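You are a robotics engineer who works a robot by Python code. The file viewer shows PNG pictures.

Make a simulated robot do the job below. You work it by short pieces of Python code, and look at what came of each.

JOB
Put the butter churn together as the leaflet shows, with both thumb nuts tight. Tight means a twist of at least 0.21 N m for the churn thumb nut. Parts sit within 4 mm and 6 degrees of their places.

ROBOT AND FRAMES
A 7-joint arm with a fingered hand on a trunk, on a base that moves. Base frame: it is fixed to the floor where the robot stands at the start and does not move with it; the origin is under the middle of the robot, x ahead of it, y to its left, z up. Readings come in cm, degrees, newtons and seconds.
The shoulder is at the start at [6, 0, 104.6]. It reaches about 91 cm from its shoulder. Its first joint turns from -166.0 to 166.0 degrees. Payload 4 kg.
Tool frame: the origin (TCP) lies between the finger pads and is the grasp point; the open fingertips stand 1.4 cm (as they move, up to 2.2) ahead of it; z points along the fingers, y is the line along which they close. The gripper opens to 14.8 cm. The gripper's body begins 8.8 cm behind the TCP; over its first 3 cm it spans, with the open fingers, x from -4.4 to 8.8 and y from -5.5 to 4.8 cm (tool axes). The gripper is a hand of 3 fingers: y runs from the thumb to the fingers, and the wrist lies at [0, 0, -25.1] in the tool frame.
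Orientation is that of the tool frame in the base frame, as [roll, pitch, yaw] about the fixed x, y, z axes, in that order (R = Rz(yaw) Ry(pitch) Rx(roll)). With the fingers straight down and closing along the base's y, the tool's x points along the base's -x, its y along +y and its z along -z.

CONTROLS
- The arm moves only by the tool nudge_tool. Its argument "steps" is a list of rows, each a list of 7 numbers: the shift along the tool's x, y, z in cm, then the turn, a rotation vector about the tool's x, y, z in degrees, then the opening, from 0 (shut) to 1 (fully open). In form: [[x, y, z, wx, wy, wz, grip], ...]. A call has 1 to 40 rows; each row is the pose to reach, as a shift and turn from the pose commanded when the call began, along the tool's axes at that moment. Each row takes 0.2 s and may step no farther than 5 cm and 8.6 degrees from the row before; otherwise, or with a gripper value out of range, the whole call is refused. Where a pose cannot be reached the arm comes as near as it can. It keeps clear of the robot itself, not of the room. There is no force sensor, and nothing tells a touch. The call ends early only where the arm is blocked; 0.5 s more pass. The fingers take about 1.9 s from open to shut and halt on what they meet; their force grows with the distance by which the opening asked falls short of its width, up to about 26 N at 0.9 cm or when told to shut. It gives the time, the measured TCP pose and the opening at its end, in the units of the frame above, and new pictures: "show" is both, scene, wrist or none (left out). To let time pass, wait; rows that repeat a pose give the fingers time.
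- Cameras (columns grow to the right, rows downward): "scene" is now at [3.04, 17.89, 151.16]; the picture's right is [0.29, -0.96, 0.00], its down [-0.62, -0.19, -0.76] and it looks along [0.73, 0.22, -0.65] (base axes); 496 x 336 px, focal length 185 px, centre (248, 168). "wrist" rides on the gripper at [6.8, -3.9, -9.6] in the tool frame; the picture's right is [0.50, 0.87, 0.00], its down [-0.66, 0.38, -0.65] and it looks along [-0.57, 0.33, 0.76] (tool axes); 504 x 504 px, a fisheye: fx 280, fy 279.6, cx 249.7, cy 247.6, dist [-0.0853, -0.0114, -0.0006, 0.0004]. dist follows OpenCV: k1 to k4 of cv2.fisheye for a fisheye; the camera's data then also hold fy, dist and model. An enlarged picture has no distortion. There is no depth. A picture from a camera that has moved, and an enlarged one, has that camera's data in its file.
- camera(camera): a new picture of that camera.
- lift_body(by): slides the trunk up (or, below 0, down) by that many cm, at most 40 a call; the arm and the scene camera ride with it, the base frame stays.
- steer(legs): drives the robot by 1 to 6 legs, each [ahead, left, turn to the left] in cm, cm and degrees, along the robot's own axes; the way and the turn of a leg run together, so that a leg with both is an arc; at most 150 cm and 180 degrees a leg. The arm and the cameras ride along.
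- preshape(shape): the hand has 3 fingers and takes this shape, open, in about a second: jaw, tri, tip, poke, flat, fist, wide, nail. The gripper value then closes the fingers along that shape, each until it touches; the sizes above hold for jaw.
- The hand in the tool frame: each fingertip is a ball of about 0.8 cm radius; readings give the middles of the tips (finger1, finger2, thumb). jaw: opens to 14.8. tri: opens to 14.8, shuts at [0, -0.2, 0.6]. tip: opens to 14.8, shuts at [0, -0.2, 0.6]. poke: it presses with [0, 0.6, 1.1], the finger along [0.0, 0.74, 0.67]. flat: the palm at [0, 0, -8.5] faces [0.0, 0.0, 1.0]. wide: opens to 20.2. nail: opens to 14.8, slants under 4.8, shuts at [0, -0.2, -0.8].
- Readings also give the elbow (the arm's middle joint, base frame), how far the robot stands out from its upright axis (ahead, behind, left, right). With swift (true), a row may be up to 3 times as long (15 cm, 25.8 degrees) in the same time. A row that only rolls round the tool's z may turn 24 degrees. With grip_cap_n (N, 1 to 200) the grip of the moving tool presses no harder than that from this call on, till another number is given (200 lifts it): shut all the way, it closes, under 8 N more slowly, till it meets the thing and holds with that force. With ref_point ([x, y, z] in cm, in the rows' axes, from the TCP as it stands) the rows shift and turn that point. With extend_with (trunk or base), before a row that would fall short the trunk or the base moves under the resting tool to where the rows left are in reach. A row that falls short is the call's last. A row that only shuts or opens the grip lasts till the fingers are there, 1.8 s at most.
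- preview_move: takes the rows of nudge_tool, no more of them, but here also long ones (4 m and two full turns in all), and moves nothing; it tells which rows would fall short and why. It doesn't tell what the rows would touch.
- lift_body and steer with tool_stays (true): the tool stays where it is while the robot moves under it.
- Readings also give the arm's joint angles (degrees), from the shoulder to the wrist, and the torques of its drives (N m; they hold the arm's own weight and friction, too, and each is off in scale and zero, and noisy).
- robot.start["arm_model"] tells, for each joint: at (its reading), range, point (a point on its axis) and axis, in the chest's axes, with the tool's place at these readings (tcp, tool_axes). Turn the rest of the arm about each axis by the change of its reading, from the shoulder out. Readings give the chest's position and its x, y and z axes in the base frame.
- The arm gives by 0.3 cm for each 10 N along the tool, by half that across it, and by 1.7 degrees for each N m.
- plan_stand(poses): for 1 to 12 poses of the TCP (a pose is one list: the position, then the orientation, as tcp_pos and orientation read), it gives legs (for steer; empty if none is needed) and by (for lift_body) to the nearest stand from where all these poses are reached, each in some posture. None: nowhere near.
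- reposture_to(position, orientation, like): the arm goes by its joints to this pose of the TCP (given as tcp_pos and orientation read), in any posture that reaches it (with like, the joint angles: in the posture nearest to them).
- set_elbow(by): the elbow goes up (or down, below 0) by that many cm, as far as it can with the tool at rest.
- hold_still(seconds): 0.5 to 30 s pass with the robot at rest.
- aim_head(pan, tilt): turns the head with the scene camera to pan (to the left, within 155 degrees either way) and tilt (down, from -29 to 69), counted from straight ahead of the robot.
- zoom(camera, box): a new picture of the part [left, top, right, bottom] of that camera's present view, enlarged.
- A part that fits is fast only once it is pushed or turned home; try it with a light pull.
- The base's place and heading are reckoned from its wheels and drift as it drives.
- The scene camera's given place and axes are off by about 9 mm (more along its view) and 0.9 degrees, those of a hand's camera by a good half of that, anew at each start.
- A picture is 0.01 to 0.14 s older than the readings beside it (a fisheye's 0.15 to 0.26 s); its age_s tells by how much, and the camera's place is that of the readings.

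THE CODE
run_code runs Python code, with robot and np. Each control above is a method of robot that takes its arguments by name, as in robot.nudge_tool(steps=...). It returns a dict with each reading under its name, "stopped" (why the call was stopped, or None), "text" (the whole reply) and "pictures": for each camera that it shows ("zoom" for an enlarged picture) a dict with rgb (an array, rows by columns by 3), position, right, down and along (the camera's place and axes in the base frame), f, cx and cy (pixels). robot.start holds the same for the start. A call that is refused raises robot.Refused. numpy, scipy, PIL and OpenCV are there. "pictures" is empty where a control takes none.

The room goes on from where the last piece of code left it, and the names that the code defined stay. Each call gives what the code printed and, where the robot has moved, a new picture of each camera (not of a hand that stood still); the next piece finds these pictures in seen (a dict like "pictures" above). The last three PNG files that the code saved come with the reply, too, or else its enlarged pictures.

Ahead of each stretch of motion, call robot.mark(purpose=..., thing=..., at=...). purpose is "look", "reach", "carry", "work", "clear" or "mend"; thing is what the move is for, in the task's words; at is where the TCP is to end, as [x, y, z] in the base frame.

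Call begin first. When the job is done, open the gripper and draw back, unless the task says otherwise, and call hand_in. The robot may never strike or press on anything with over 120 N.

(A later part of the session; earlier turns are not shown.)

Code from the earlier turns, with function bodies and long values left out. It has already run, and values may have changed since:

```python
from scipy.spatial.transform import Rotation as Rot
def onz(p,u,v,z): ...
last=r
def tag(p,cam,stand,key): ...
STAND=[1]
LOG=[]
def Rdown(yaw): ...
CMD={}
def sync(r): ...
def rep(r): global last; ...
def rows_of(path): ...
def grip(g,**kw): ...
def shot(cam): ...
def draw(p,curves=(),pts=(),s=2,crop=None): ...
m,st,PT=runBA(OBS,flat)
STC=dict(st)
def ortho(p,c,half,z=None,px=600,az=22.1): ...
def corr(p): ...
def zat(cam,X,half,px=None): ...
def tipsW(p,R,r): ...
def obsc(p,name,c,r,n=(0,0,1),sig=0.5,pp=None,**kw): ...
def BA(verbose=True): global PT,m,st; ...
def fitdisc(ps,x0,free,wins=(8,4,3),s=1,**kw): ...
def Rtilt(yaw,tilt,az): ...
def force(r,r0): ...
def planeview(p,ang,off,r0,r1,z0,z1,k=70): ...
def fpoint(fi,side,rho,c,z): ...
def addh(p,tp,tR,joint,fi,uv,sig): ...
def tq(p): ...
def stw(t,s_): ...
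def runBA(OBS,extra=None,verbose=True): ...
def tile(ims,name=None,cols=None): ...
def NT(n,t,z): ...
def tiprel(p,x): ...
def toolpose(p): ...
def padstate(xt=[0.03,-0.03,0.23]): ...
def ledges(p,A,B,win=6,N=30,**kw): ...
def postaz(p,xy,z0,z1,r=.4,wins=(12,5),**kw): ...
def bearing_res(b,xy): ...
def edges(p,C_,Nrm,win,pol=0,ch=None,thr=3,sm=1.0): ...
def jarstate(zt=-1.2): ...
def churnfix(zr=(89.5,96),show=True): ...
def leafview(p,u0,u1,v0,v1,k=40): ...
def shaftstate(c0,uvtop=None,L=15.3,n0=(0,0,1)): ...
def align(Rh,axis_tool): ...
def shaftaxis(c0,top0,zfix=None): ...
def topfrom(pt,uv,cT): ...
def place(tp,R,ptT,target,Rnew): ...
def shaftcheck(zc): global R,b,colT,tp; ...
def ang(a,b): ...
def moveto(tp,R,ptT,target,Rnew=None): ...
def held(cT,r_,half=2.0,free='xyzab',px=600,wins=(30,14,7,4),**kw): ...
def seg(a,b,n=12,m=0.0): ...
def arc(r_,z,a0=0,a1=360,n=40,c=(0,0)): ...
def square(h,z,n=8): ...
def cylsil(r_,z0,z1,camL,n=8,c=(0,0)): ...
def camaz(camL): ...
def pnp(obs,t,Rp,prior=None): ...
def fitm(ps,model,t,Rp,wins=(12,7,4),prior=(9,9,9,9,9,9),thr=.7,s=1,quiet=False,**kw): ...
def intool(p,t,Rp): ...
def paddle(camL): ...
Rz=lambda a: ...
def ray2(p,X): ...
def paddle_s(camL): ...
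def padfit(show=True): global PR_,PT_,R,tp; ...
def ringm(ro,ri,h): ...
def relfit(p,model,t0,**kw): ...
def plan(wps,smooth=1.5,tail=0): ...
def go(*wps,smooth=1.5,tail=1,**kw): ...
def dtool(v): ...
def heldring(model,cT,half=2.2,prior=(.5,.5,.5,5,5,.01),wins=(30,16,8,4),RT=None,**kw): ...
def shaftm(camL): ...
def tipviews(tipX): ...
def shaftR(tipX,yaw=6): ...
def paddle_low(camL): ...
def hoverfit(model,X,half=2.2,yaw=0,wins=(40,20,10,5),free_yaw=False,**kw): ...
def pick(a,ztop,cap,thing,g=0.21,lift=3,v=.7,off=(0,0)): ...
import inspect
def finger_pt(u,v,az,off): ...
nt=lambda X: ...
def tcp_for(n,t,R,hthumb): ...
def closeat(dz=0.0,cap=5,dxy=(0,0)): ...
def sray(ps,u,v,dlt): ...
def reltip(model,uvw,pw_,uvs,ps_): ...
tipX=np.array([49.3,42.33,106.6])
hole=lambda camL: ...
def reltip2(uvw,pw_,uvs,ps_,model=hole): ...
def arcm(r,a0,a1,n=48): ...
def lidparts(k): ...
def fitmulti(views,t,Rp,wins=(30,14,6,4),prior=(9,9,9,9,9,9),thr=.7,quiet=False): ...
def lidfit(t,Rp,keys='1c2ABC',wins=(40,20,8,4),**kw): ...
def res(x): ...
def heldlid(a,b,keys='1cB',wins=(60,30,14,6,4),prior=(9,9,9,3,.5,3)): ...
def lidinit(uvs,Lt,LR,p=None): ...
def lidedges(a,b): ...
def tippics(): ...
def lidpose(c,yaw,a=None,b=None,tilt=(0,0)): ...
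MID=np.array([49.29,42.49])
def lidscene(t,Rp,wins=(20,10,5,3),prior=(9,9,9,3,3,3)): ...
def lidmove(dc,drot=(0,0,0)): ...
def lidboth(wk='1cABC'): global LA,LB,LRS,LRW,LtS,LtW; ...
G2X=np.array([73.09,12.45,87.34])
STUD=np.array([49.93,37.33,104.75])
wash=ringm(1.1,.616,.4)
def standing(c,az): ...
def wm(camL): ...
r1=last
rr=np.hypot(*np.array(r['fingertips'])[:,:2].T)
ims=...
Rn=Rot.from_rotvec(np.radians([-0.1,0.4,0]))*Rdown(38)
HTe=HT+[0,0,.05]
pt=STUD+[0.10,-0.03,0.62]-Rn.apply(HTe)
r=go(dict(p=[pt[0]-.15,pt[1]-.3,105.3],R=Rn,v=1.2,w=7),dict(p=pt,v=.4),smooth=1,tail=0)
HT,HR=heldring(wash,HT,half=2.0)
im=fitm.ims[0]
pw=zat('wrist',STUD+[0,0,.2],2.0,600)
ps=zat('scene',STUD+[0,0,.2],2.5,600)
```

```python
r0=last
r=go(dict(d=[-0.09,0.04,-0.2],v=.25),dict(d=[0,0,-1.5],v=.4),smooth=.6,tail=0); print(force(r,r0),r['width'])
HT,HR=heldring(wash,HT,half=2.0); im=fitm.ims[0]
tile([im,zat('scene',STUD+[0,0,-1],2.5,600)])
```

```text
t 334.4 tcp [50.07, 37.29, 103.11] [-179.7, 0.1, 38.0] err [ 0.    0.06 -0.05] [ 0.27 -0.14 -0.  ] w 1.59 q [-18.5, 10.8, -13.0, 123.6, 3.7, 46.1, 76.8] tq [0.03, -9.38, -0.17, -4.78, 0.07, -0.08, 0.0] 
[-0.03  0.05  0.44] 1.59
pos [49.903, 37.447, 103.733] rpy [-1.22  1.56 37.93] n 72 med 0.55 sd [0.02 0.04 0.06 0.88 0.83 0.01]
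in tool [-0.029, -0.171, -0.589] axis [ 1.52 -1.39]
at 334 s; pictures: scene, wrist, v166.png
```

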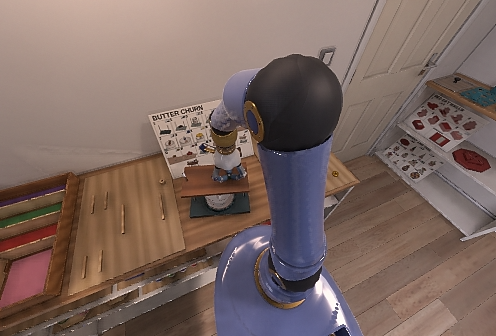

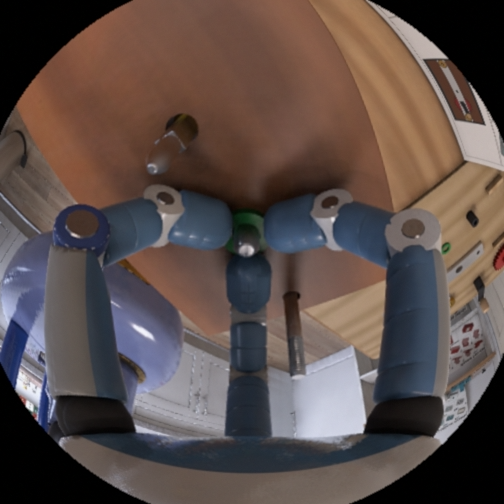

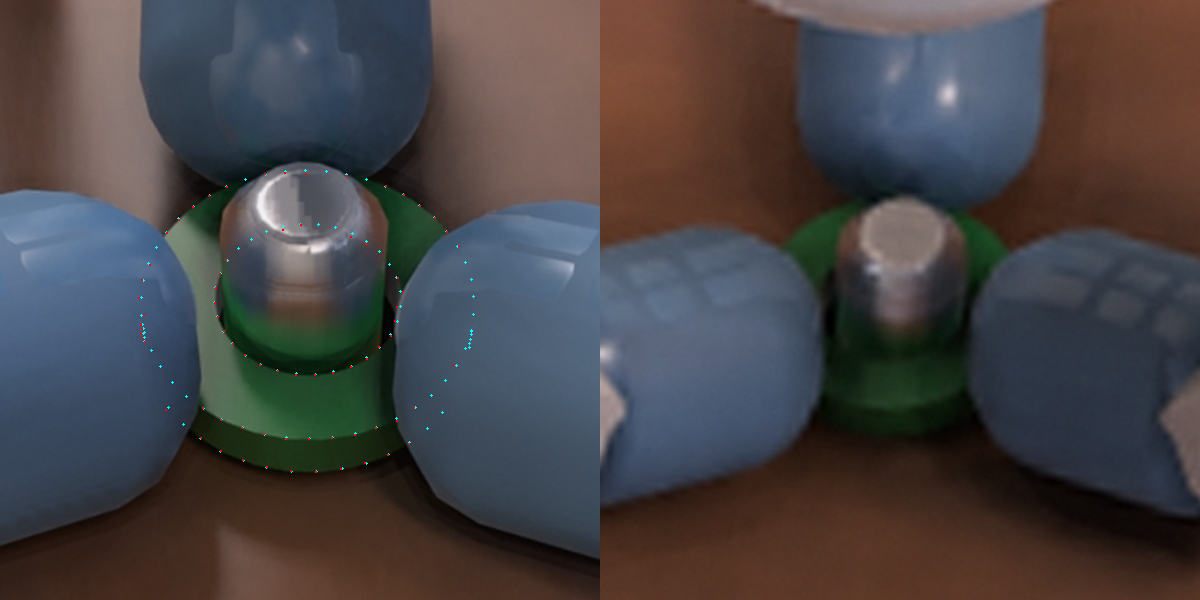

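```python
robot.mark(purpose='clear',thing='first green washer',at=[50,37.3,110.5])
r=grip(0.225)
ps=zat('scene',G2X,9); pw=zat('wrist',G2X,7)
tile([ortho(ps,G2X,9,z=86.95,px=720),ortho(pw,G2X,9,z=86.95,px=720),zat('wrist',STUD-[0,0,1.2],2.2,450)])
```

```text
t 335.7 tcp [50.08, 37.3, 103.13] [-179.8, 0.1, 38.0] err [ 0.01  0.07 -0.03] [ 0.2 -0.2 -0. ] w 3.16 q [-18.5, 10.8, -13.0, 123.6, 3.7, 46.1, 76.8] tq [0.01, -9.23, -0.36, -4.88, 0.06, -0.01, -0.02] 
tips [[2.08, 1.25, -0.85], [-2.06, 1.25, -0.84], [-0.03, -2.47, -0.84]]
at 336 s; pictures: scene, wrist, v167.png
```

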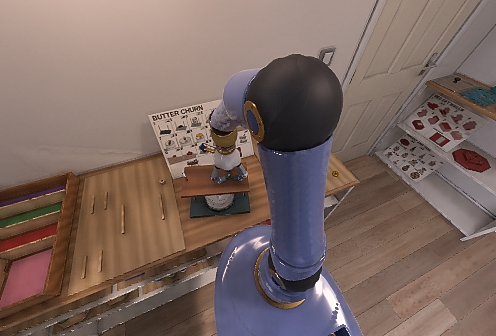

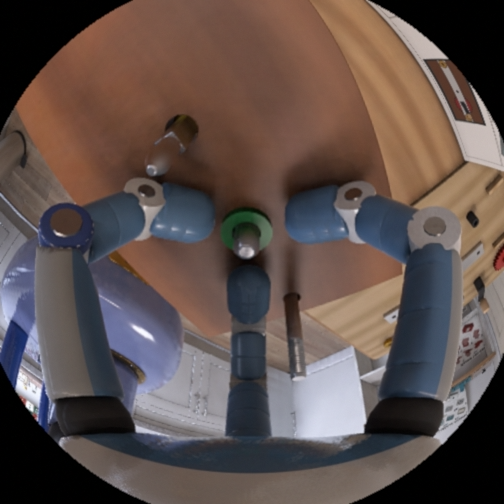

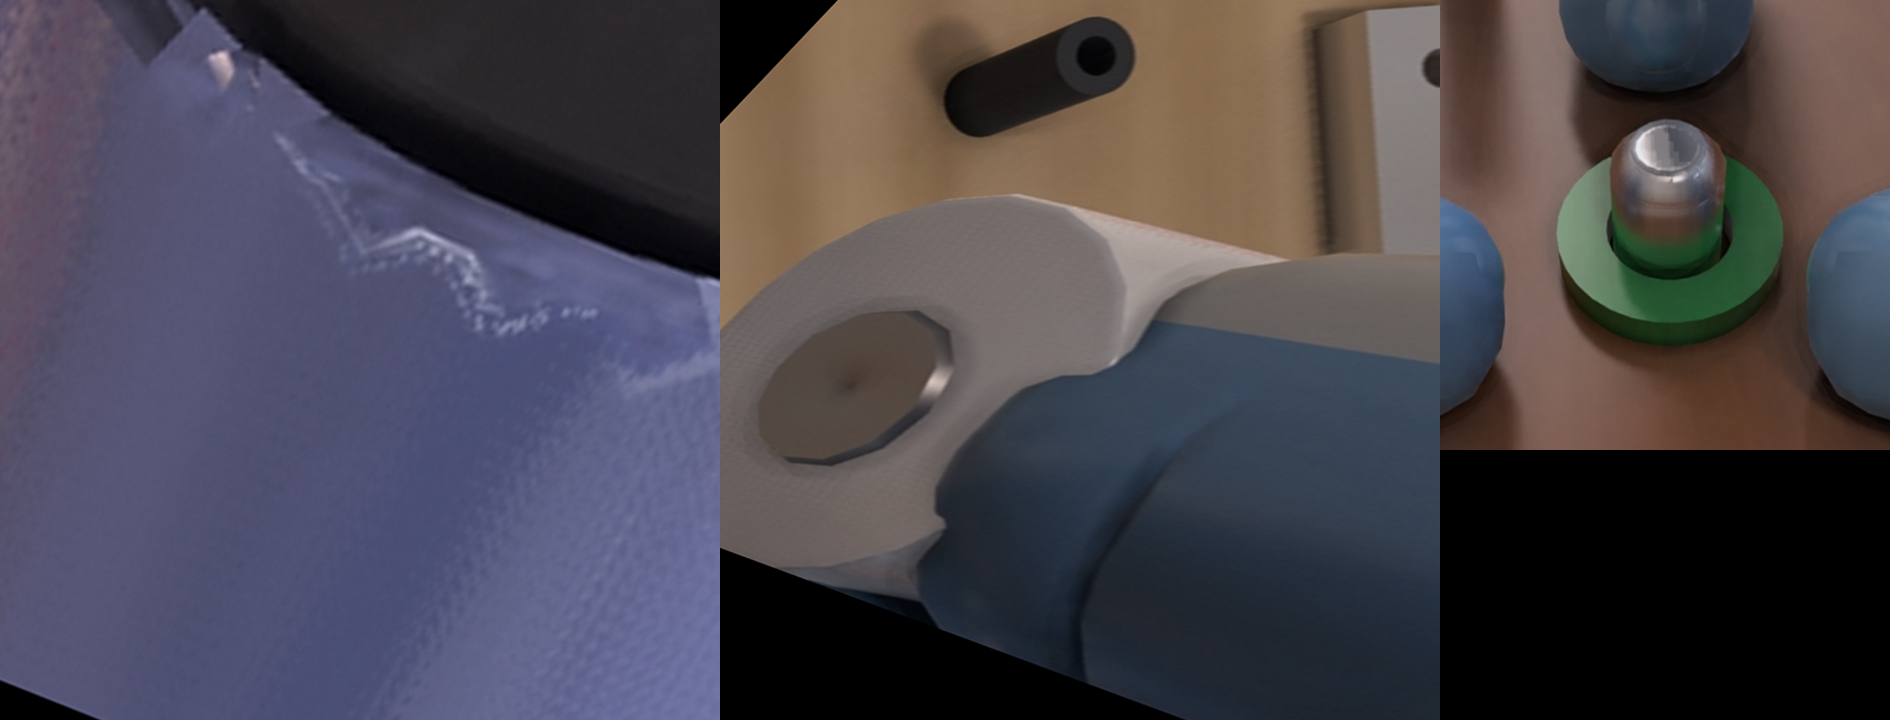

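```python
ph=G2X+[0,0,1.6]
Rn=Rot.from_rotvec(np.radians([-0.2,0.4,0]))*Rdown(38)
robot.mark(purpose='reach',thing='second green washer',at=[73.1,12.4,86.7])
wps=[dict(d=[0,0,2],v=1.2),dict(d=[0,0,5],v=2.5),dict(p=[58,28,110],R=Rn,v=3.8),dict(p=[70.5,15,98],v=4),dict(p=ph+[0,0,3.5],v=3),dict(p=ph+[0,0,.7],v=1.5),dict(p=ph,v=.5)]
pv=robot.preview_move(steps=rows_of(plan(wps))); print(pv['text'])
if 'every row is in reach' in pv['text']:
    r=go(*wps); print(r['fingertips'])
    a,t,Rw=hoverfit(wash,G2X,half=2.0)
    tile([fitm.ims[0]])
```

```text
every row is in reach
fingertips at the last pose, as now bent (base frame): [[75.6, 12.9, 89.8], [72.3, 10.3, 89.8], [71.6, 14.5, 89.8]]
t 339.9 tcp [73.0, 12.77, 89.0] [180.0, -0.1, 38.1] err [-0.09  0.32  0.06] [ 0.26 -0.48  0.1 ] w 3.2 q [19.3, 53.1, -16.6, 81.6, 17.8, 47.8, 31.9] tq [0.03, -18.2, -1.51, -4.66, 0.08, -0.05, -0.05] 
[[2.09, 1.31, -0.73], [-2.06, 1.25, -0.84], [-0.03, -2.47, -0.84]]
pos [72.857, 12.427, 87.305] rpy [-0. -0.  0.] n 61 med 1.59 sd [0.01 0.03 0.06 0.01 0.01 0.01]
in tool [-0.154, -0.043, 1.8]
at 340 s; pictures: scene, wrist, v168.png
```

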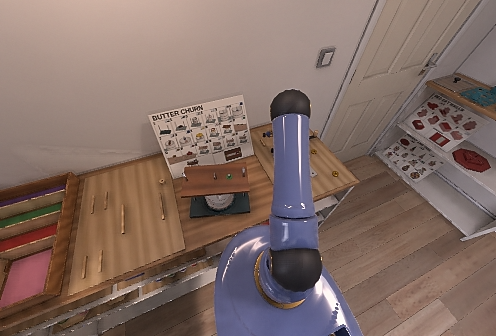

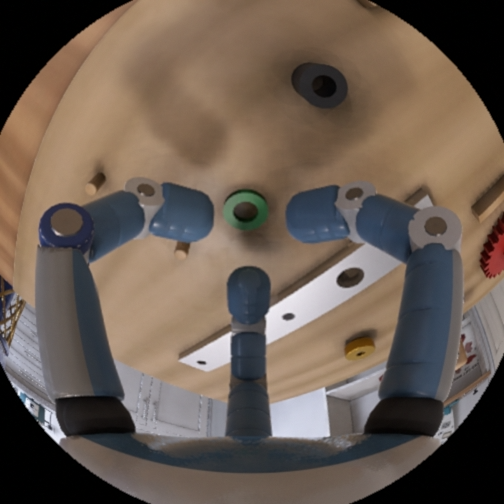

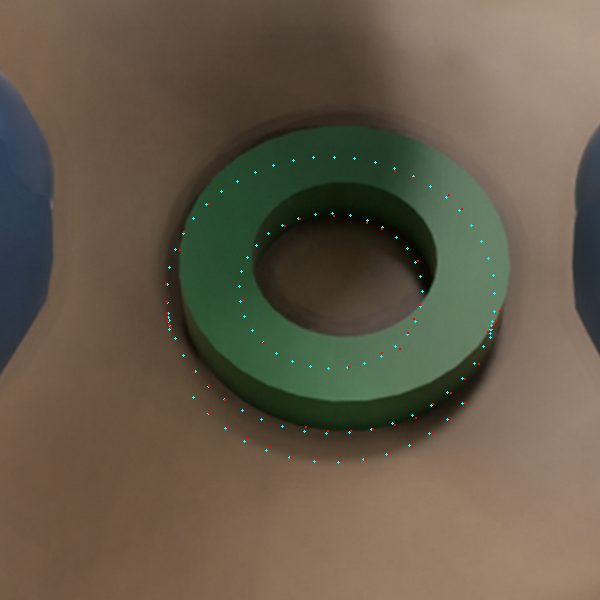

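```python
X=onz(corr(hoverfit.p),345,259,87.34)
a,t,Rw=hoverfit(wash,X,half=2.0,wins=(14,10,6,4)); im=fitm.ims[0]
BW={k:zat('wrist',PT[k],2.6,500) for k in ('br1','br2','br3','br4','nut2')}
print({k:PT[k] for k in BW})
tile([im.resize((500,500))]+list(BW.values()),cols=3)
```

```text
pos [72.726, 12.33, 87.483] rpy [-0.  0. -0.] n 101 med 0.25 sd [0.01 0.02 0.03 0.01 0.01 0.01]
in tool [-0.317, -0.047, 1.622]
{'br1': array([63.25, -0.92, 87.75]), 'br2': array([72.7 ,  3.72, 87.75]), 'br3': array([77.37,  5.99, 87.75]), 'br4': array([82.23,  8.39, 87.75]), 'nut2': array([77.34, -4.48, 88.39])}
at 340 s; pictures: v169.png
```

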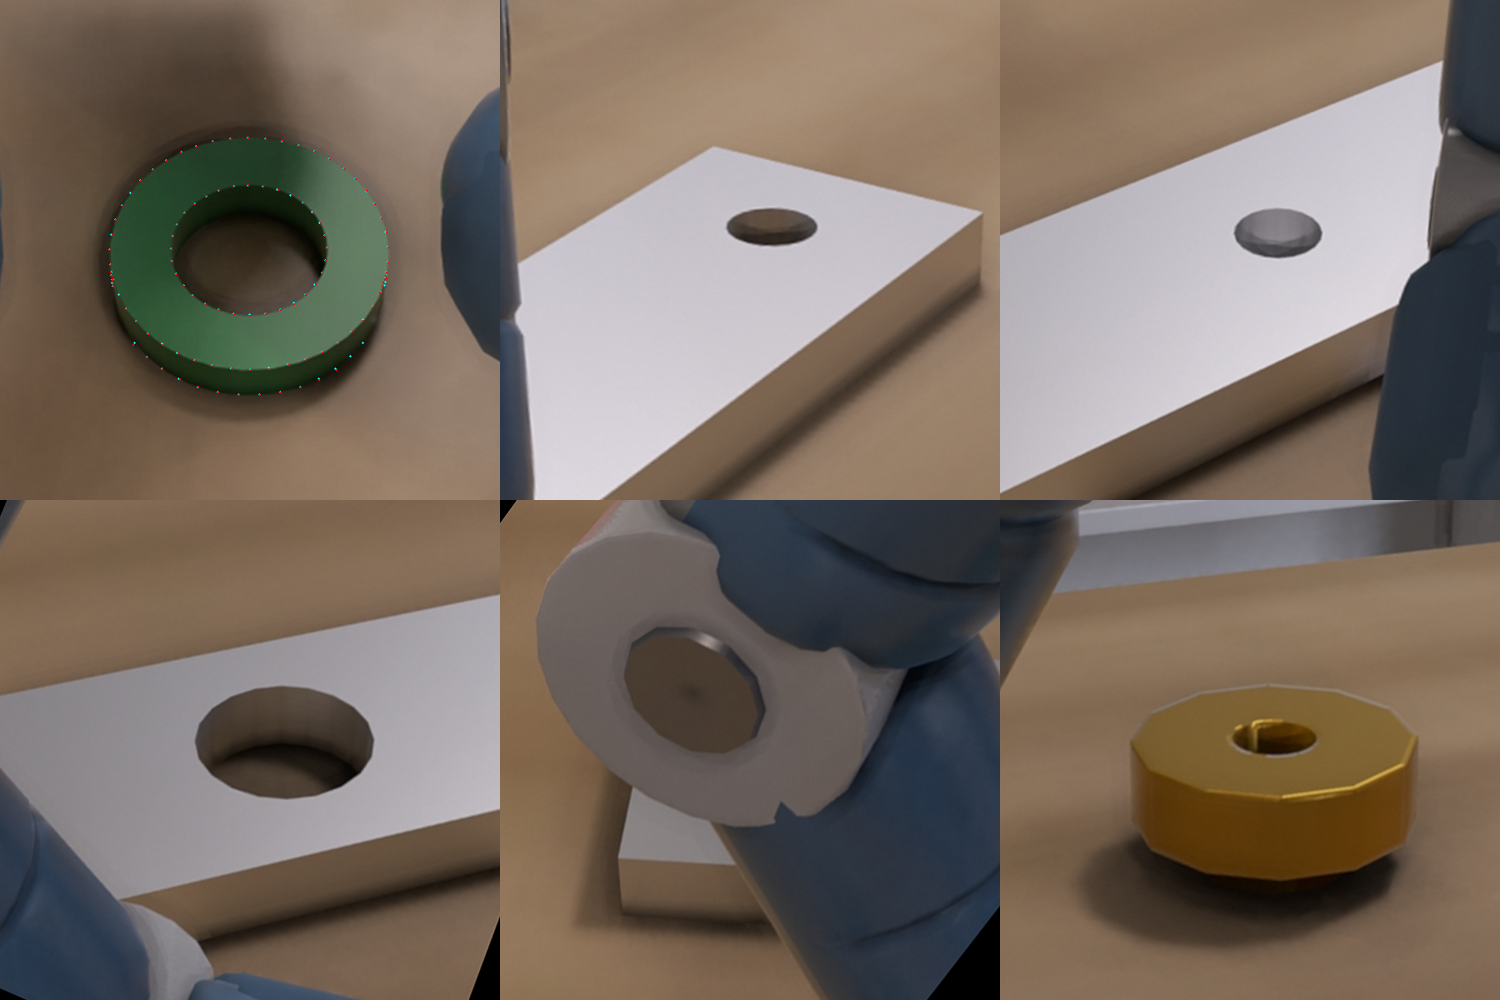

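```python
r0=last
d=dtool([a[0],a[1],a[2]+0.85]); print(d)
r=go(dict(d=d*[1,1,.5],v=.6),dict(d=d*[0,0,.5],v=.35),smooth=.8)
print(force(r,r0))
a,t,Rw=hoverfit(wash,t,half=2.0,wins=(24,14,8,4))
tile(fitm.ims)
```

```text
[-0.3  -0.17 -2.47]
t 341.6 tcp [73.0, 12.33, 86.75] [179.9, -0.1, 38.0] err [0.21 0.05 0.28] [ 0.18 -0.54  0.  ] w 3.25 q [20.0, 55.5, -16.0, 81.4, 18.4, 45.5, 31.3] tq [0.33, -15.69, -1.21, -3.61, 0.06, 0.01, -0.05] 
[0.21 0.11 4.32]
pos [72.837, 12.403, 87.501] rpy [-0. -0.  0.] n 102 med 0.22 sd [0.01 0.02 0.02 0.01 0.01 0.01]
in tool [-0.024, -0.141, -0.731]
at 342 s; pictures: scene, wrist, v170.png
```

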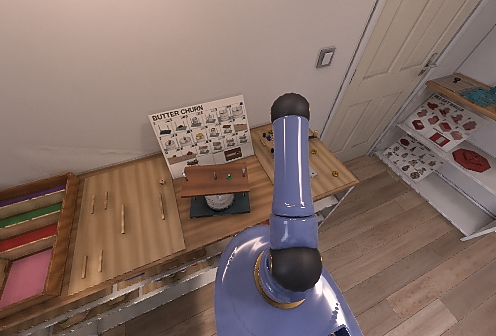

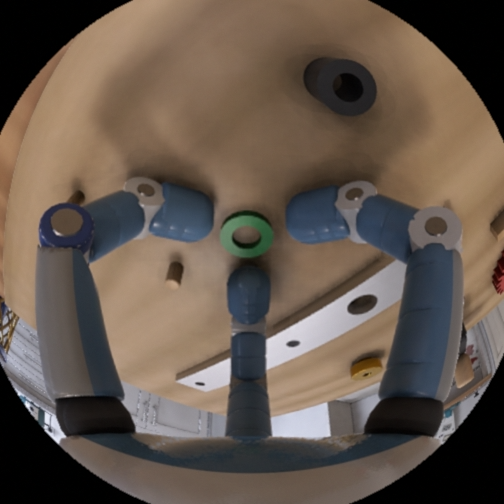

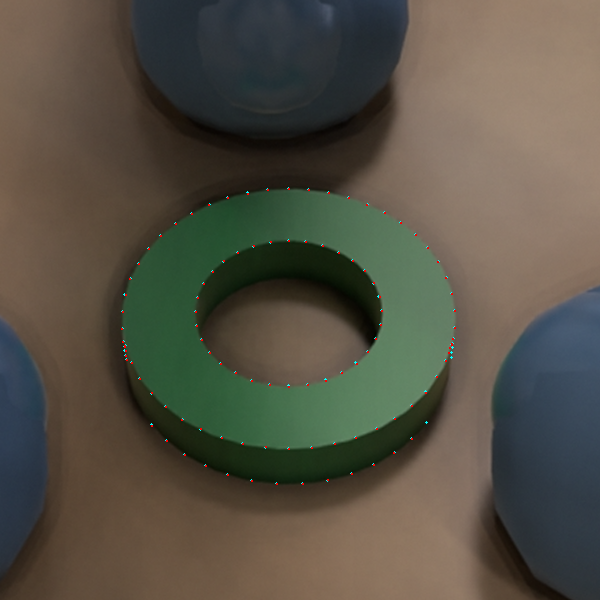

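```python
r=grip(0.0,grip_cap_n=5)
HT,HR=heldring(wash,np.array([0,-.05,-.76]),half=2.0,wins=(24,14,8,4)); ims=list(fitm.ims)
print(r['width'])
if r['width']<1.95 and HT[2]<-0.66:
    robot.mark(purpose='carry',thing='second green washer',at=[49.3,42.4,103.0])
    r=go(dict(d=[0,0,3.2],v=.8),smooth=1,tail=0,grip_cap_n=1.5); print(r['fingertips'])
    HT,HR=heldring(wash,HT+[0,0,.1],half=2.0,wins=(24,14,8,4)); ims+=fitm.ims
tile(ims)
```

```text
t 342.3 tcp [72.99, 12.35, 86.72] [179.9, -0.1, 38.0] err [0.2  0.07 0.25] [ 0.18 -0.54  0.  ] w 2.2 q [20.0, 55.5, -16.0, 81.4, 18.4, 45.5, 31.3] tq [0.01, -16.18, -1.58, -3.74, -0.02, 0.04, 0.0] 
tips [[1.57, 0.99, -0.89], [-1.59, 0.89, -0.92], [0.03, -1.79, -0.88]]
pos [72.865, 12.386, 87.553] rpy [-0.17  0.   37.97] n 97 med 0.23 sd [0.01 0.03 0.04 0.57 0.59 0.01]
in tool [-0.017, -0.099, -0.813] axis [0.04 0.05]
2.2
at 342 s; pictures: scene, wrist, v171.png
```

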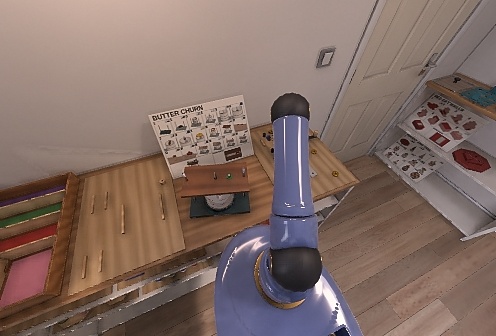

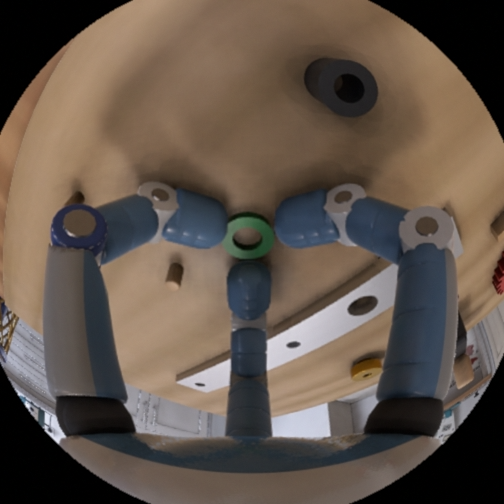

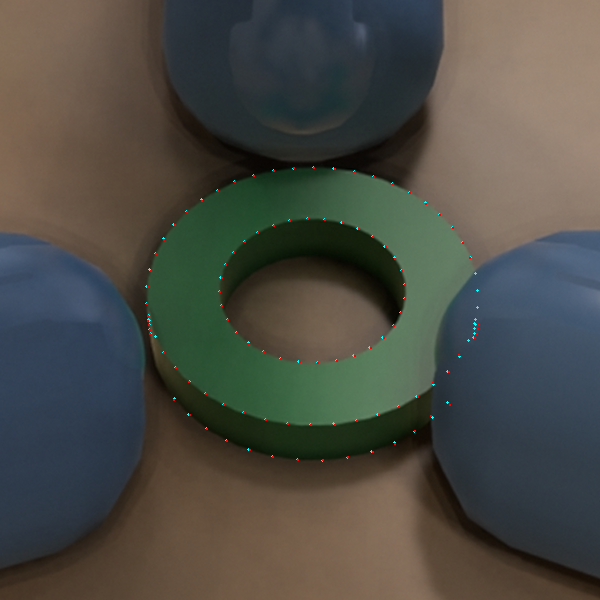

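```python
r=grip(0.0,grip_cap_n=3)
HT,HR=heldring(wash,HT,half=2.0,wins=(24,14,8,4)); ims=list(fitm.ims)
tile(ims)
```

```text
t 343.0 tcp [73.01, 12.3, 86.71] [179.9, -0.1, 38.0] err [0.22 0.02 0.24] [ 0.18 -0.54  0.  ] w 1.8 q [20.0, 55.5, -16.0, 81.4, 18.4, 45.5, 31.3] tq [-0.11, -15.87, -1.18, -4.11, 0.11, 0.13, -0.03] 
tips [[1.33, 0.81, -0.9], [-1.42, 0.79, -0.92], [0.02, -1.72, -0.91]]
pos [72.944, 12.301, 87.492] rpy [-0.18  0.03 37.96] n 78 med 0.23 sd [0.02 0.04 0.05 0.7  0.69 0.01]
in tool [0.004, -0.019, -0.759] axis [0.06 0.07]
at 343 s; pictures: scene, wrist, v172.png
```

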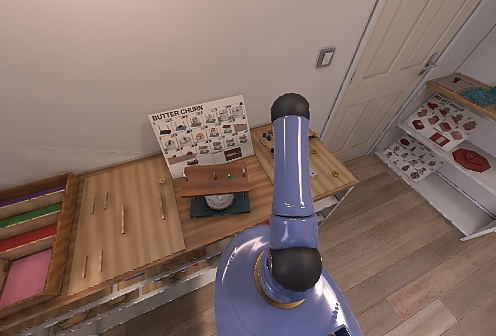

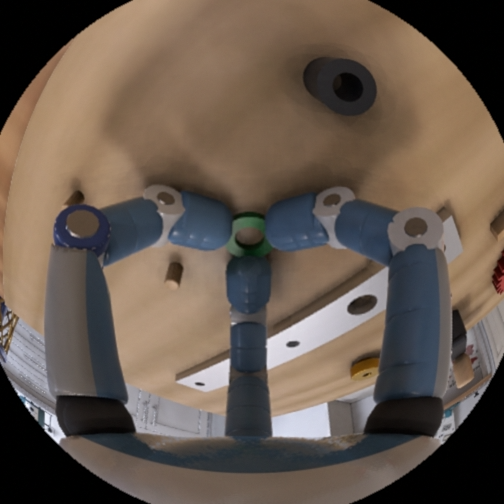

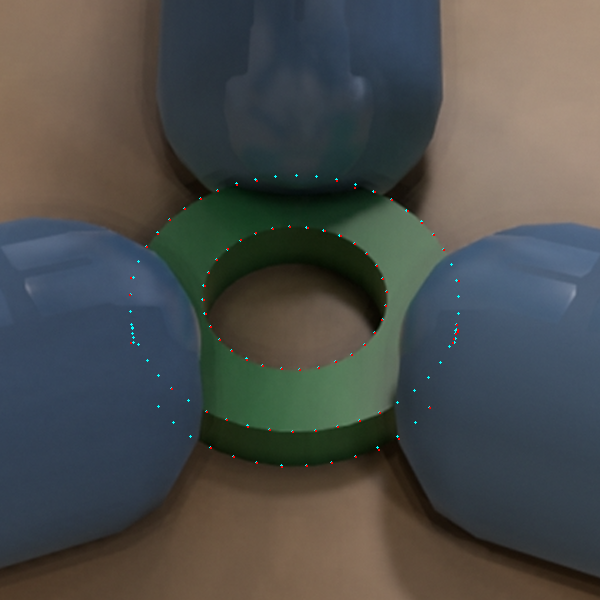

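```python
robot.mark(purpose='carry',thing='second green washer',at=[49.3,42.4,103.0])
r=go(dict(d=[0,0,3.2],v=.8),smooth=1,tail=0,grip_cap_n=1.5); print(r['fingertips'])
HT,HR=heldring(wash,HT+[0,0,.1],half=2.0,wins=(24,14,8,4))
tile(fitm.ims)
```

```text
t 344.5 tcp [72.77, 12.31, 89.75] [179.9, -0.1, 38.0] err [-0.02  0.03  0.08] [ 0.18 -0.54  0.  ] w 1.65 q [19.4, 52.0, -16.8, 82.1, 17.6, 48.3, 31.8] tq [0.21, -17.31, -1.64, -5.19, 0.03, 0.08, 0.01] 
[[1.31, 0.69, -0.7], [-1.3, 0.73, -0.81], [-0.01, -1.73, -0.8]]
pos [72.728, 12.376, 90.288] rpy [-0.49  1.47 38.03] n 72 med 0.4 sd [0.02 0.04 0.06 0.8  0.79 0.01]
in tool [-0.0, -0.066, -0.553] axis [ 1.37 -0.3 ]
at 344 s; pictures: scene, wrist, v173.png
```

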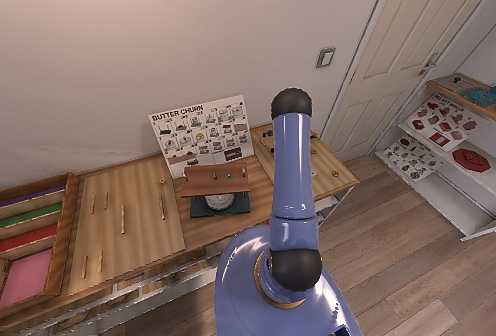

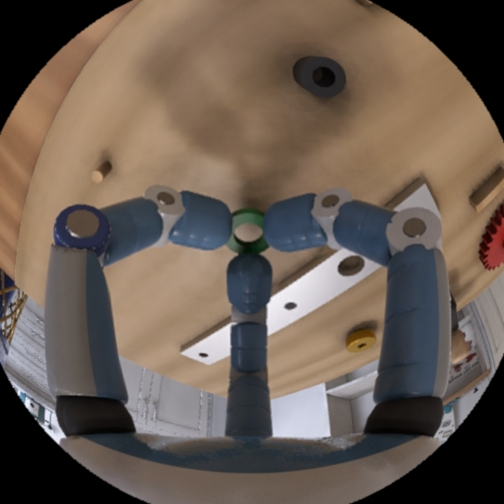

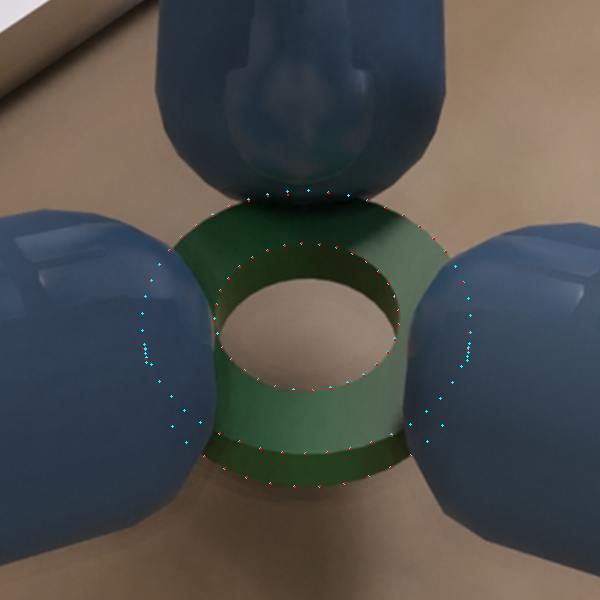

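```python
Rn=Rot.from_rotvec(np.radians([-0.1,0.4,0]))*Rdown(38)
pt=np.array([49.36,42.35,106.55])-Rn.apply(HT)
wps=[dict(p=[68,21,101],v=3.5),dict(p=[57.5,37,109.2],R=Rn,v=3.8),dict(p=pt+[.8,-.4,3.0],v=3),dict(p=pt+[0,0,1.6],v=1.2),dict(p=pt,v=.55)]
pv=robot.preview_move(steps=rows_of(plan(wps))); print(pv['text'],len(plan(wps)))
if 'every row is in reach' in pv['text']:
    r=go(*wps,smooth=1.8,tail=0); print(r['fingertips'],r['width'])
    HT,HR=heldring(wash,HT,half=2.0,wins=(24,14,8,4)); im=fitm.ims[0]
    ps=zat('scene',tipX,2.5,600)
    tile([im,ps])
```

```text
every row is in reach
fingertips at the last pose, as now bent (base frame): [[50.8, 42.6, 106.8], [48.8, 40.9, 106.8], [48.3, 43.7, 106.8]] 19
t 348.8 tcp [49.23, 42.32, 106.08] [179.9, -0.1, 38.0] err [-0.17  0.02  0.08] [ 0.08 -0.54  0.  ] w 1.55 q [-26.9, 10.9, -14.0, 117.4, 3.1, 52.1, 84.8] tq [0.37, -9.7, -0.55, -5.42, 0.09, 0.07, -0.03] 
[[1.31, 0.69, -0.7], [-1.3, 0.73, -0.81], [-0.01, -1.73, -0.8]] 1.55
pos [49.261, 42.376, 106.489] rpy [-1.12 -1.22 38.14] n 78 med 0.35 sd [0.02 0.04 0.06 0.74 0.7  0.01]
in tool [-0.044, -0.066, -0.477] axis [-1.28 -0.92]
at 349 s; pictures: scene, wrist, v174.png
```

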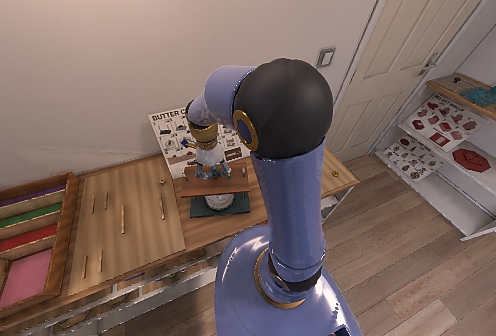

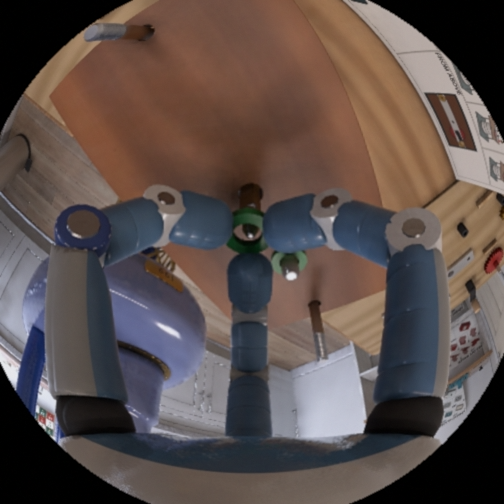

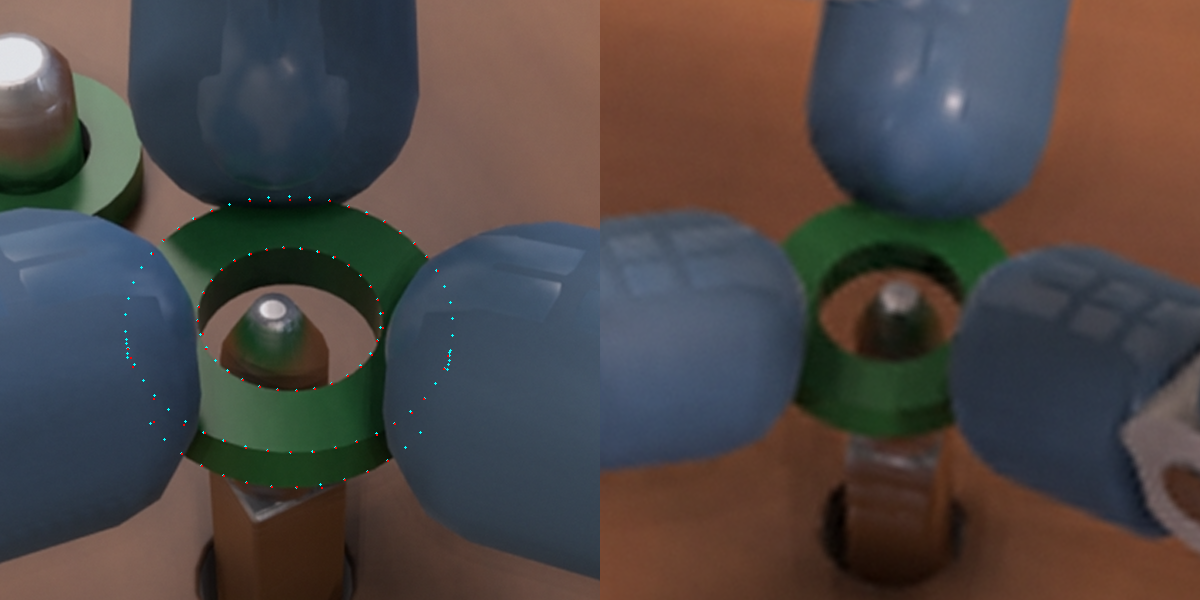

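```python
r0=last
r=go(dict(d=[0.1,-0.03,-0.6],v=.45),dict(d=[0,0,-.5],v=.45),dict(d=[0,0,-.85],v=.3),smooth=.6,tail=0); print(r['width'])
HT,HR=heldring(wash,HT,half=2.0,wins=(24,14,8,4)); im=fitm.ims[0]
tile([im,zat('scene',tipX-[0,0,2],2.5,600)])
```

```text
t 350.2 tcp [49.44, 42.37, 104.25] [179.9, -0.1, 38.0] err [-0.06  0.1   0.2 ] [ 0.08 -0.54  0.  ] w 1.54 q [-26.4, 12.9, -13.8, 118.7, 3.8, 48.9, 84.0] tq [-0.41, -9.43, -0.12, -5.01, 0.08, -0.09, 0.03] 
1.54
pos [49.453, 42.274, 104.587] rpy [-1.11 -1.07 38.08] n 80 med 0.38 sd [0.01 0.04 0.05 0.72 0.75 0.01]
in tool [-0.05, -0.064, -0.466] axis [-1.13 -0.9 ]
at 350 s; pictures: scene, wrist, v175.png
```

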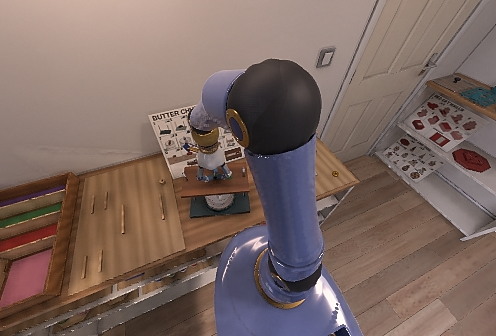

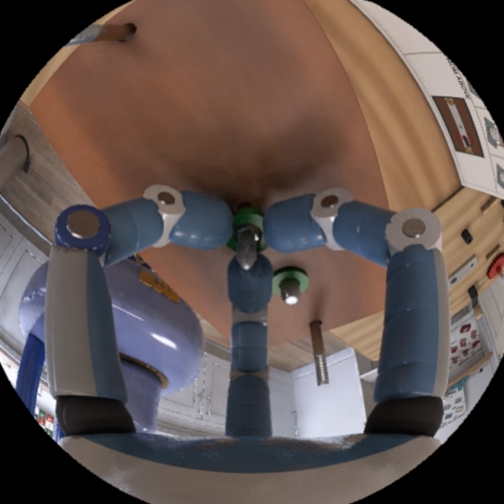

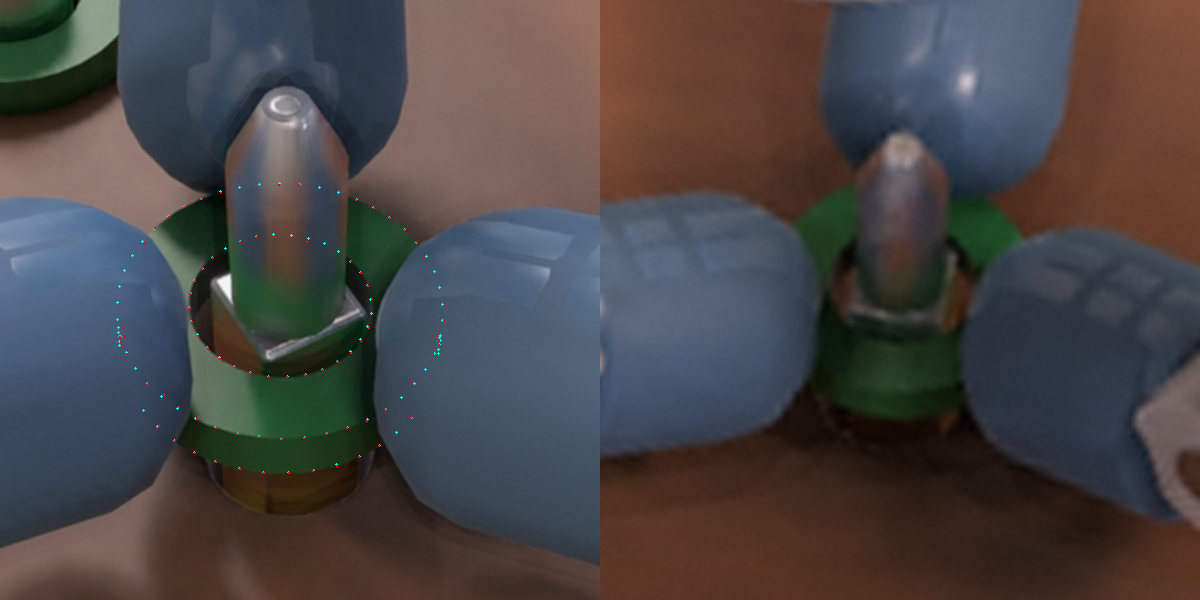

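```python
r=go(dict(d=[0,0,-.85],v=.35),smooth=.5,tail=0)
robot.mark(purpose='clear',thing='second green washer',at=[49.4,42.3,111])
r=grip(0.2)
r=go(dict(d=[0,0,2],v=1.2),dict(d=[0,0,5.2],v=2.5),dict(d=[0,0,.6],v=.6),tail=2)
pw=zat('wrist',np.r_[49.6,39.9,104],4.5,800); ps=zat('scene',np.r_[49.6,39.9,104],5,800)
tw1,_=fitm(pw,lambda c:[arc(1.1,0,camaz(c)-130,camaz(c)+130,40)],[49.36,42.38,103.55],Rz(0),prior=(1,1,.02,.01,.01,.01),wins=(16,8,4))
tw2,_=fitm(pw,lambda c:[arc(1.1,0,camaz(c)-130,camaz(c)+130,40)],[49.93,37.33,103.55],Rz(0),prior=(1,1,.02,.01,.01,.01),wins=(16,8,4))
tile([pw,ps])
```

```text
t 351.1 tcp [49.49, 42.3, 103.22] [179.9, 0.0, 38.0] err [-0.01  0.03  0.02] [ 0.02 -0.46  0.  ] w 1.54 q [-26.2, 13.8, -13.7, 119.3, 4.2, 47.3, 83.6] tq [0.13, -10.07, -0.35, -4.82, 0.01, -0.1, 0.0] 
t 352.6 tcp [49.5, 42.3, 103.24] [179.9, -0.1, 38.0] err [0.   0.03 0.04] [ 0.08 -0.54  0.  ] w 2.89 q [-26.2, 13.8, -13.7, 119.3, 4.2, 47.3, 83.6] tq [0.12, -10.08, -0.43, -4.93, 0.03, -0.02, -0.02] 
tips [[2.01, 1.11, -0.89], [-1.95, 1.16, -0.83], [-0.07, -2.34, -0.79]]
t 354.5 tcp [49.36, 42.48, 111.04] [179.9, -0.1, 38.0] err [-0.14  0.21  0.04] [ 0.08 -0.54  0.  ] w 2.9 q [-27.0, 6.9, -13.9, 112.6, 1.7, 60.7, 86.0] tq [0.05, -8.58, -0.25, -5.71, 0.03, -0.05, 0.02] 
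pos [49.408, 42.374, 103.551] rpy [-0.  0.  0.] n 40 med 0.23 sd [0.01 0.01 0.02 0.01 0.01 0.01]
pos [49.956, 37.393, 103.55] rpy [-0.  0. -0.] n 25 med 0.2 sd [0.01 0.02 0.02 0.01 0.01 0.01]
at 355 s; pictures: scene, wrist, v176.png
```

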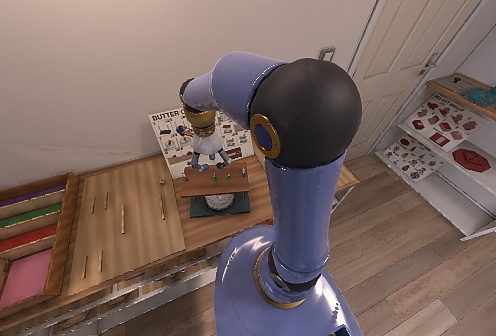

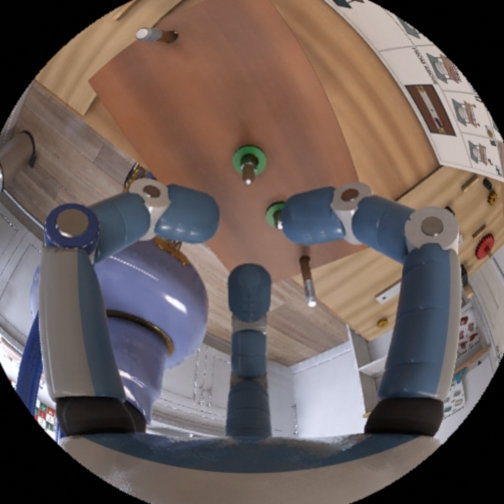

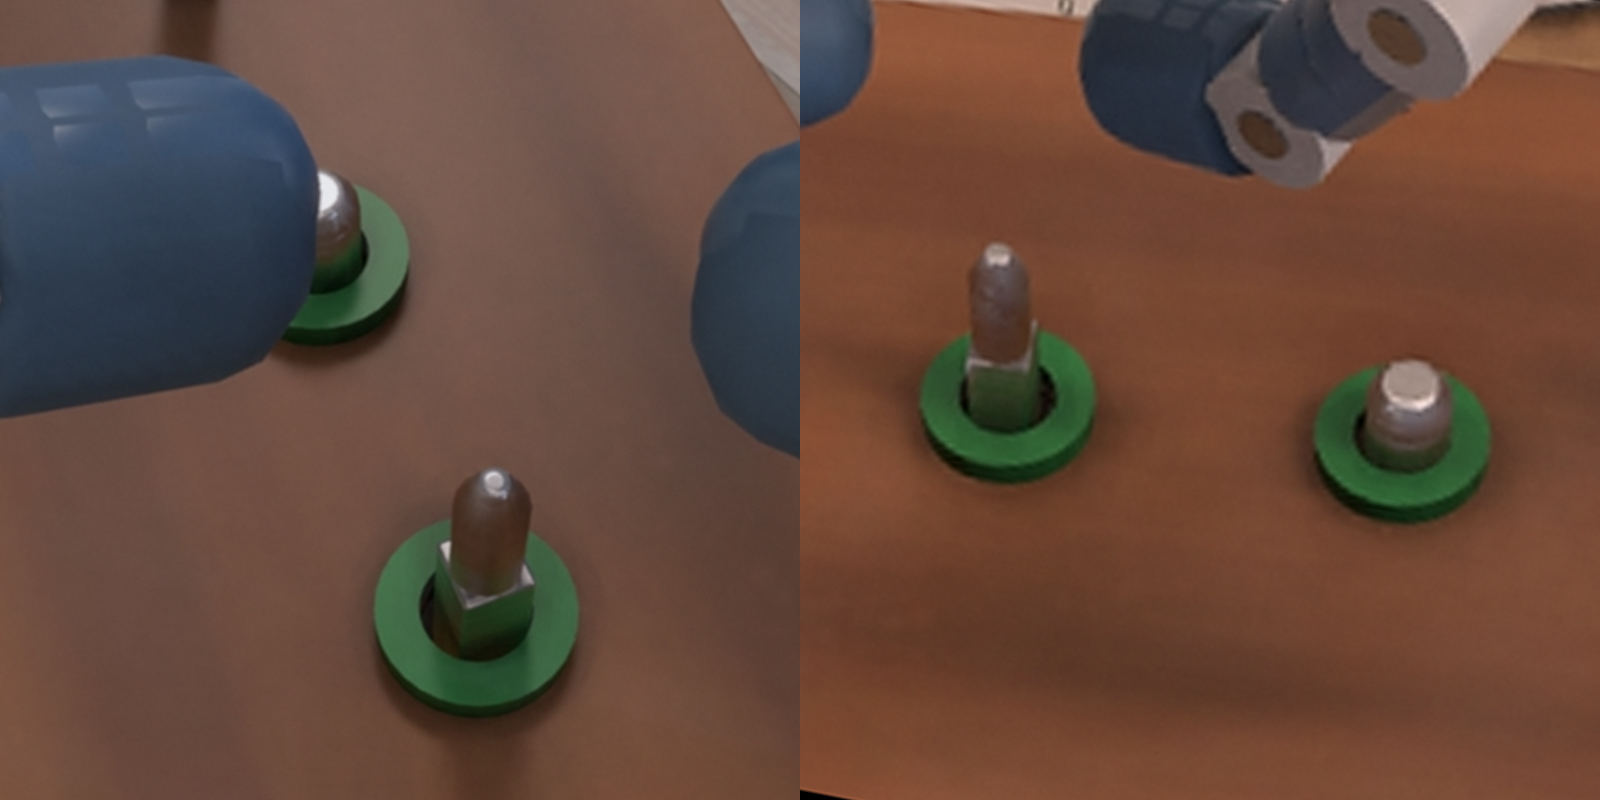

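```python
s=shot('scene'); q=corr(s)
for uv in [(385,168),(430,190),(455,236),(490,330),(350,225),(380,330)]: print(uv,nt(onz(q,*uv,0.0)))
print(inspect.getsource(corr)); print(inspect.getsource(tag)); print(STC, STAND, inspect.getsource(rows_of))
box=[NT(n,t,0) for n,t in [(-16,-20),(44,-20),(44,-47),(-16,-47)]]
pts=np.concatenate([np.linspace(box[i],box[(i+1)%4],15) for i in range(4)])
tile([draw(s,[pts],s=2)])
```

```text
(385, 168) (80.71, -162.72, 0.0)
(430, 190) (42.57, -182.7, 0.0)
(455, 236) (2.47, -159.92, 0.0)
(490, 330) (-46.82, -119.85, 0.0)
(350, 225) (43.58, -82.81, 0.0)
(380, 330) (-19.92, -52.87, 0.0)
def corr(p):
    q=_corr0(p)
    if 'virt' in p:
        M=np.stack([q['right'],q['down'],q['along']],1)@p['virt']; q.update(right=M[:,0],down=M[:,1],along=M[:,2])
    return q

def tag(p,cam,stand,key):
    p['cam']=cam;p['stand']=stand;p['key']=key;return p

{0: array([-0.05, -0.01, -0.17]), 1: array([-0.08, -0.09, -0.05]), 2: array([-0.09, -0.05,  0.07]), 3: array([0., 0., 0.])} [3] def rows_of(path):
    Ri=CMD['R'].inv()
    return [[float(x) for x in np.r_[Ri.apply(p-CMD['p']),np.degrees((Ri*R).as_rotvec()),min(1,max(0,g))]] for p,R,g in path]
at 355 s; pictures: v177.png
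```

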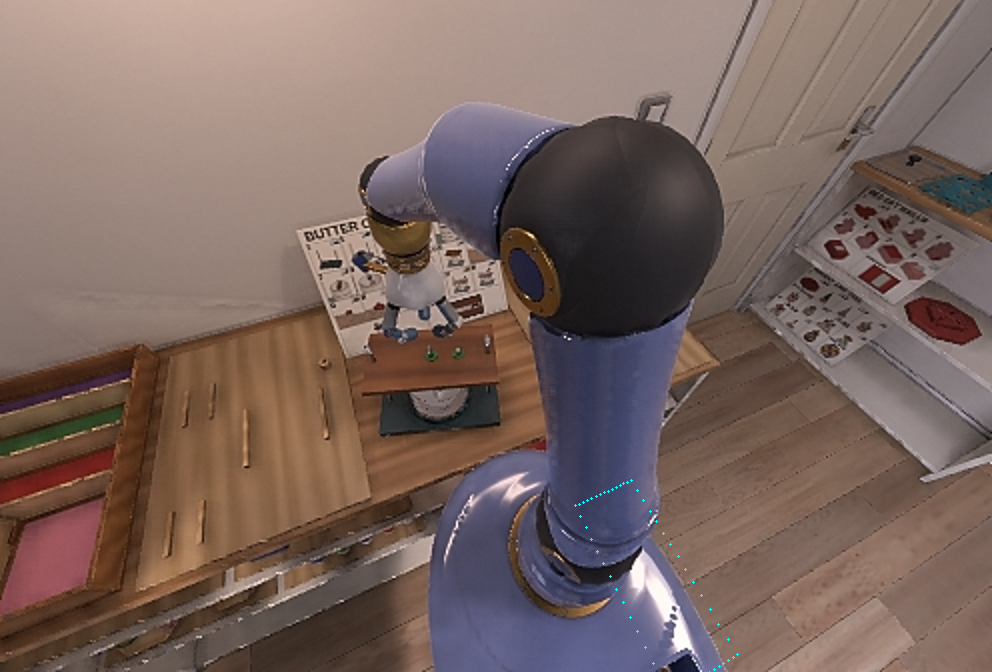

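```python
print(sorted({(l['stand'],)+tuple(np.round(l['robot x, y, heading'])) for l in LOG if 'robot x, y, heading' in l}))
robot.mark(purpose='reach',thing='pinion',at=[93.5,16.8,88.3])
r=robot.steer(legs=[[0.7,-26,0]]); STAND[0]=4; STC[4]=np.zeros(3); off=CMD['p']-np.array(last['tcp_pos']); sync(r); rep(r); print(r['robot x, y, heading'],nt(np.r_[r['robot x, y, heading'][:2],0]),r['text'][:300])
r=robot.aim_head(pan=0,tilt=52); rep(r)
s=shot('scene')
PINX=np.array([93.5,16.83,88.0])
tile([s,zat('scene',np.r_[MID,104],15,600),zat('scene',PINX,8,600)])
```

```text
[(2, np.float64(-5.0), np.float64(61.0), np.float64(22.0)), (3, np.float64(13.0), np.float64(18.0), np.float64(21.0))]
t 356.8 tcp [59.52, 19.39, 110.93] [179.7, -0.1, 38.6] err [0. 0. 0.] [0. 0. 0.] w 2.9 q [-27.0, 6.9, -13.9, 112.6, 1.7, 60.7, 86.0] tq [0.08, -8.88, -0.18, -5.68, 0.1, -0.02, -0.05] 
[23.52, -4.96, 22.0] (19.94, -13.44, 0.0) clock: 356.8
tcp_pos: [59.52, 19.39, 110.93]
orientation: [179.7, -0.1, 38.6]
width: 2.9
shape: nail
fingertips: [[2.01, 1.11, -0.89], [-1.95, 1.16, -0.83], [0.04, -2.23, -0.88]]
joint angles: [-27.0, 6.9, -13.9, 112.6, 1.7, 60.7, 86.0]
joint torques: [0.08, -8.88, -0.18, -5.68, 0.1, -0.02, -0.05]
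e
t 358.1 tcp [59.41, 19.4, 110.91] [179.7, -0.1, 38.6] err [-0.11  0.01 -0.02] [0. 0. 0.] w 2.9 q [-27.0, 6.9, -13.9, 112.6, 1.7, 60.7, 86.0] tq [0.06, -8.83, -0.24, -5.58, 0.03, -0.03, 0.0]
at 358 s; pictures: scene, wrist, v178.png
```

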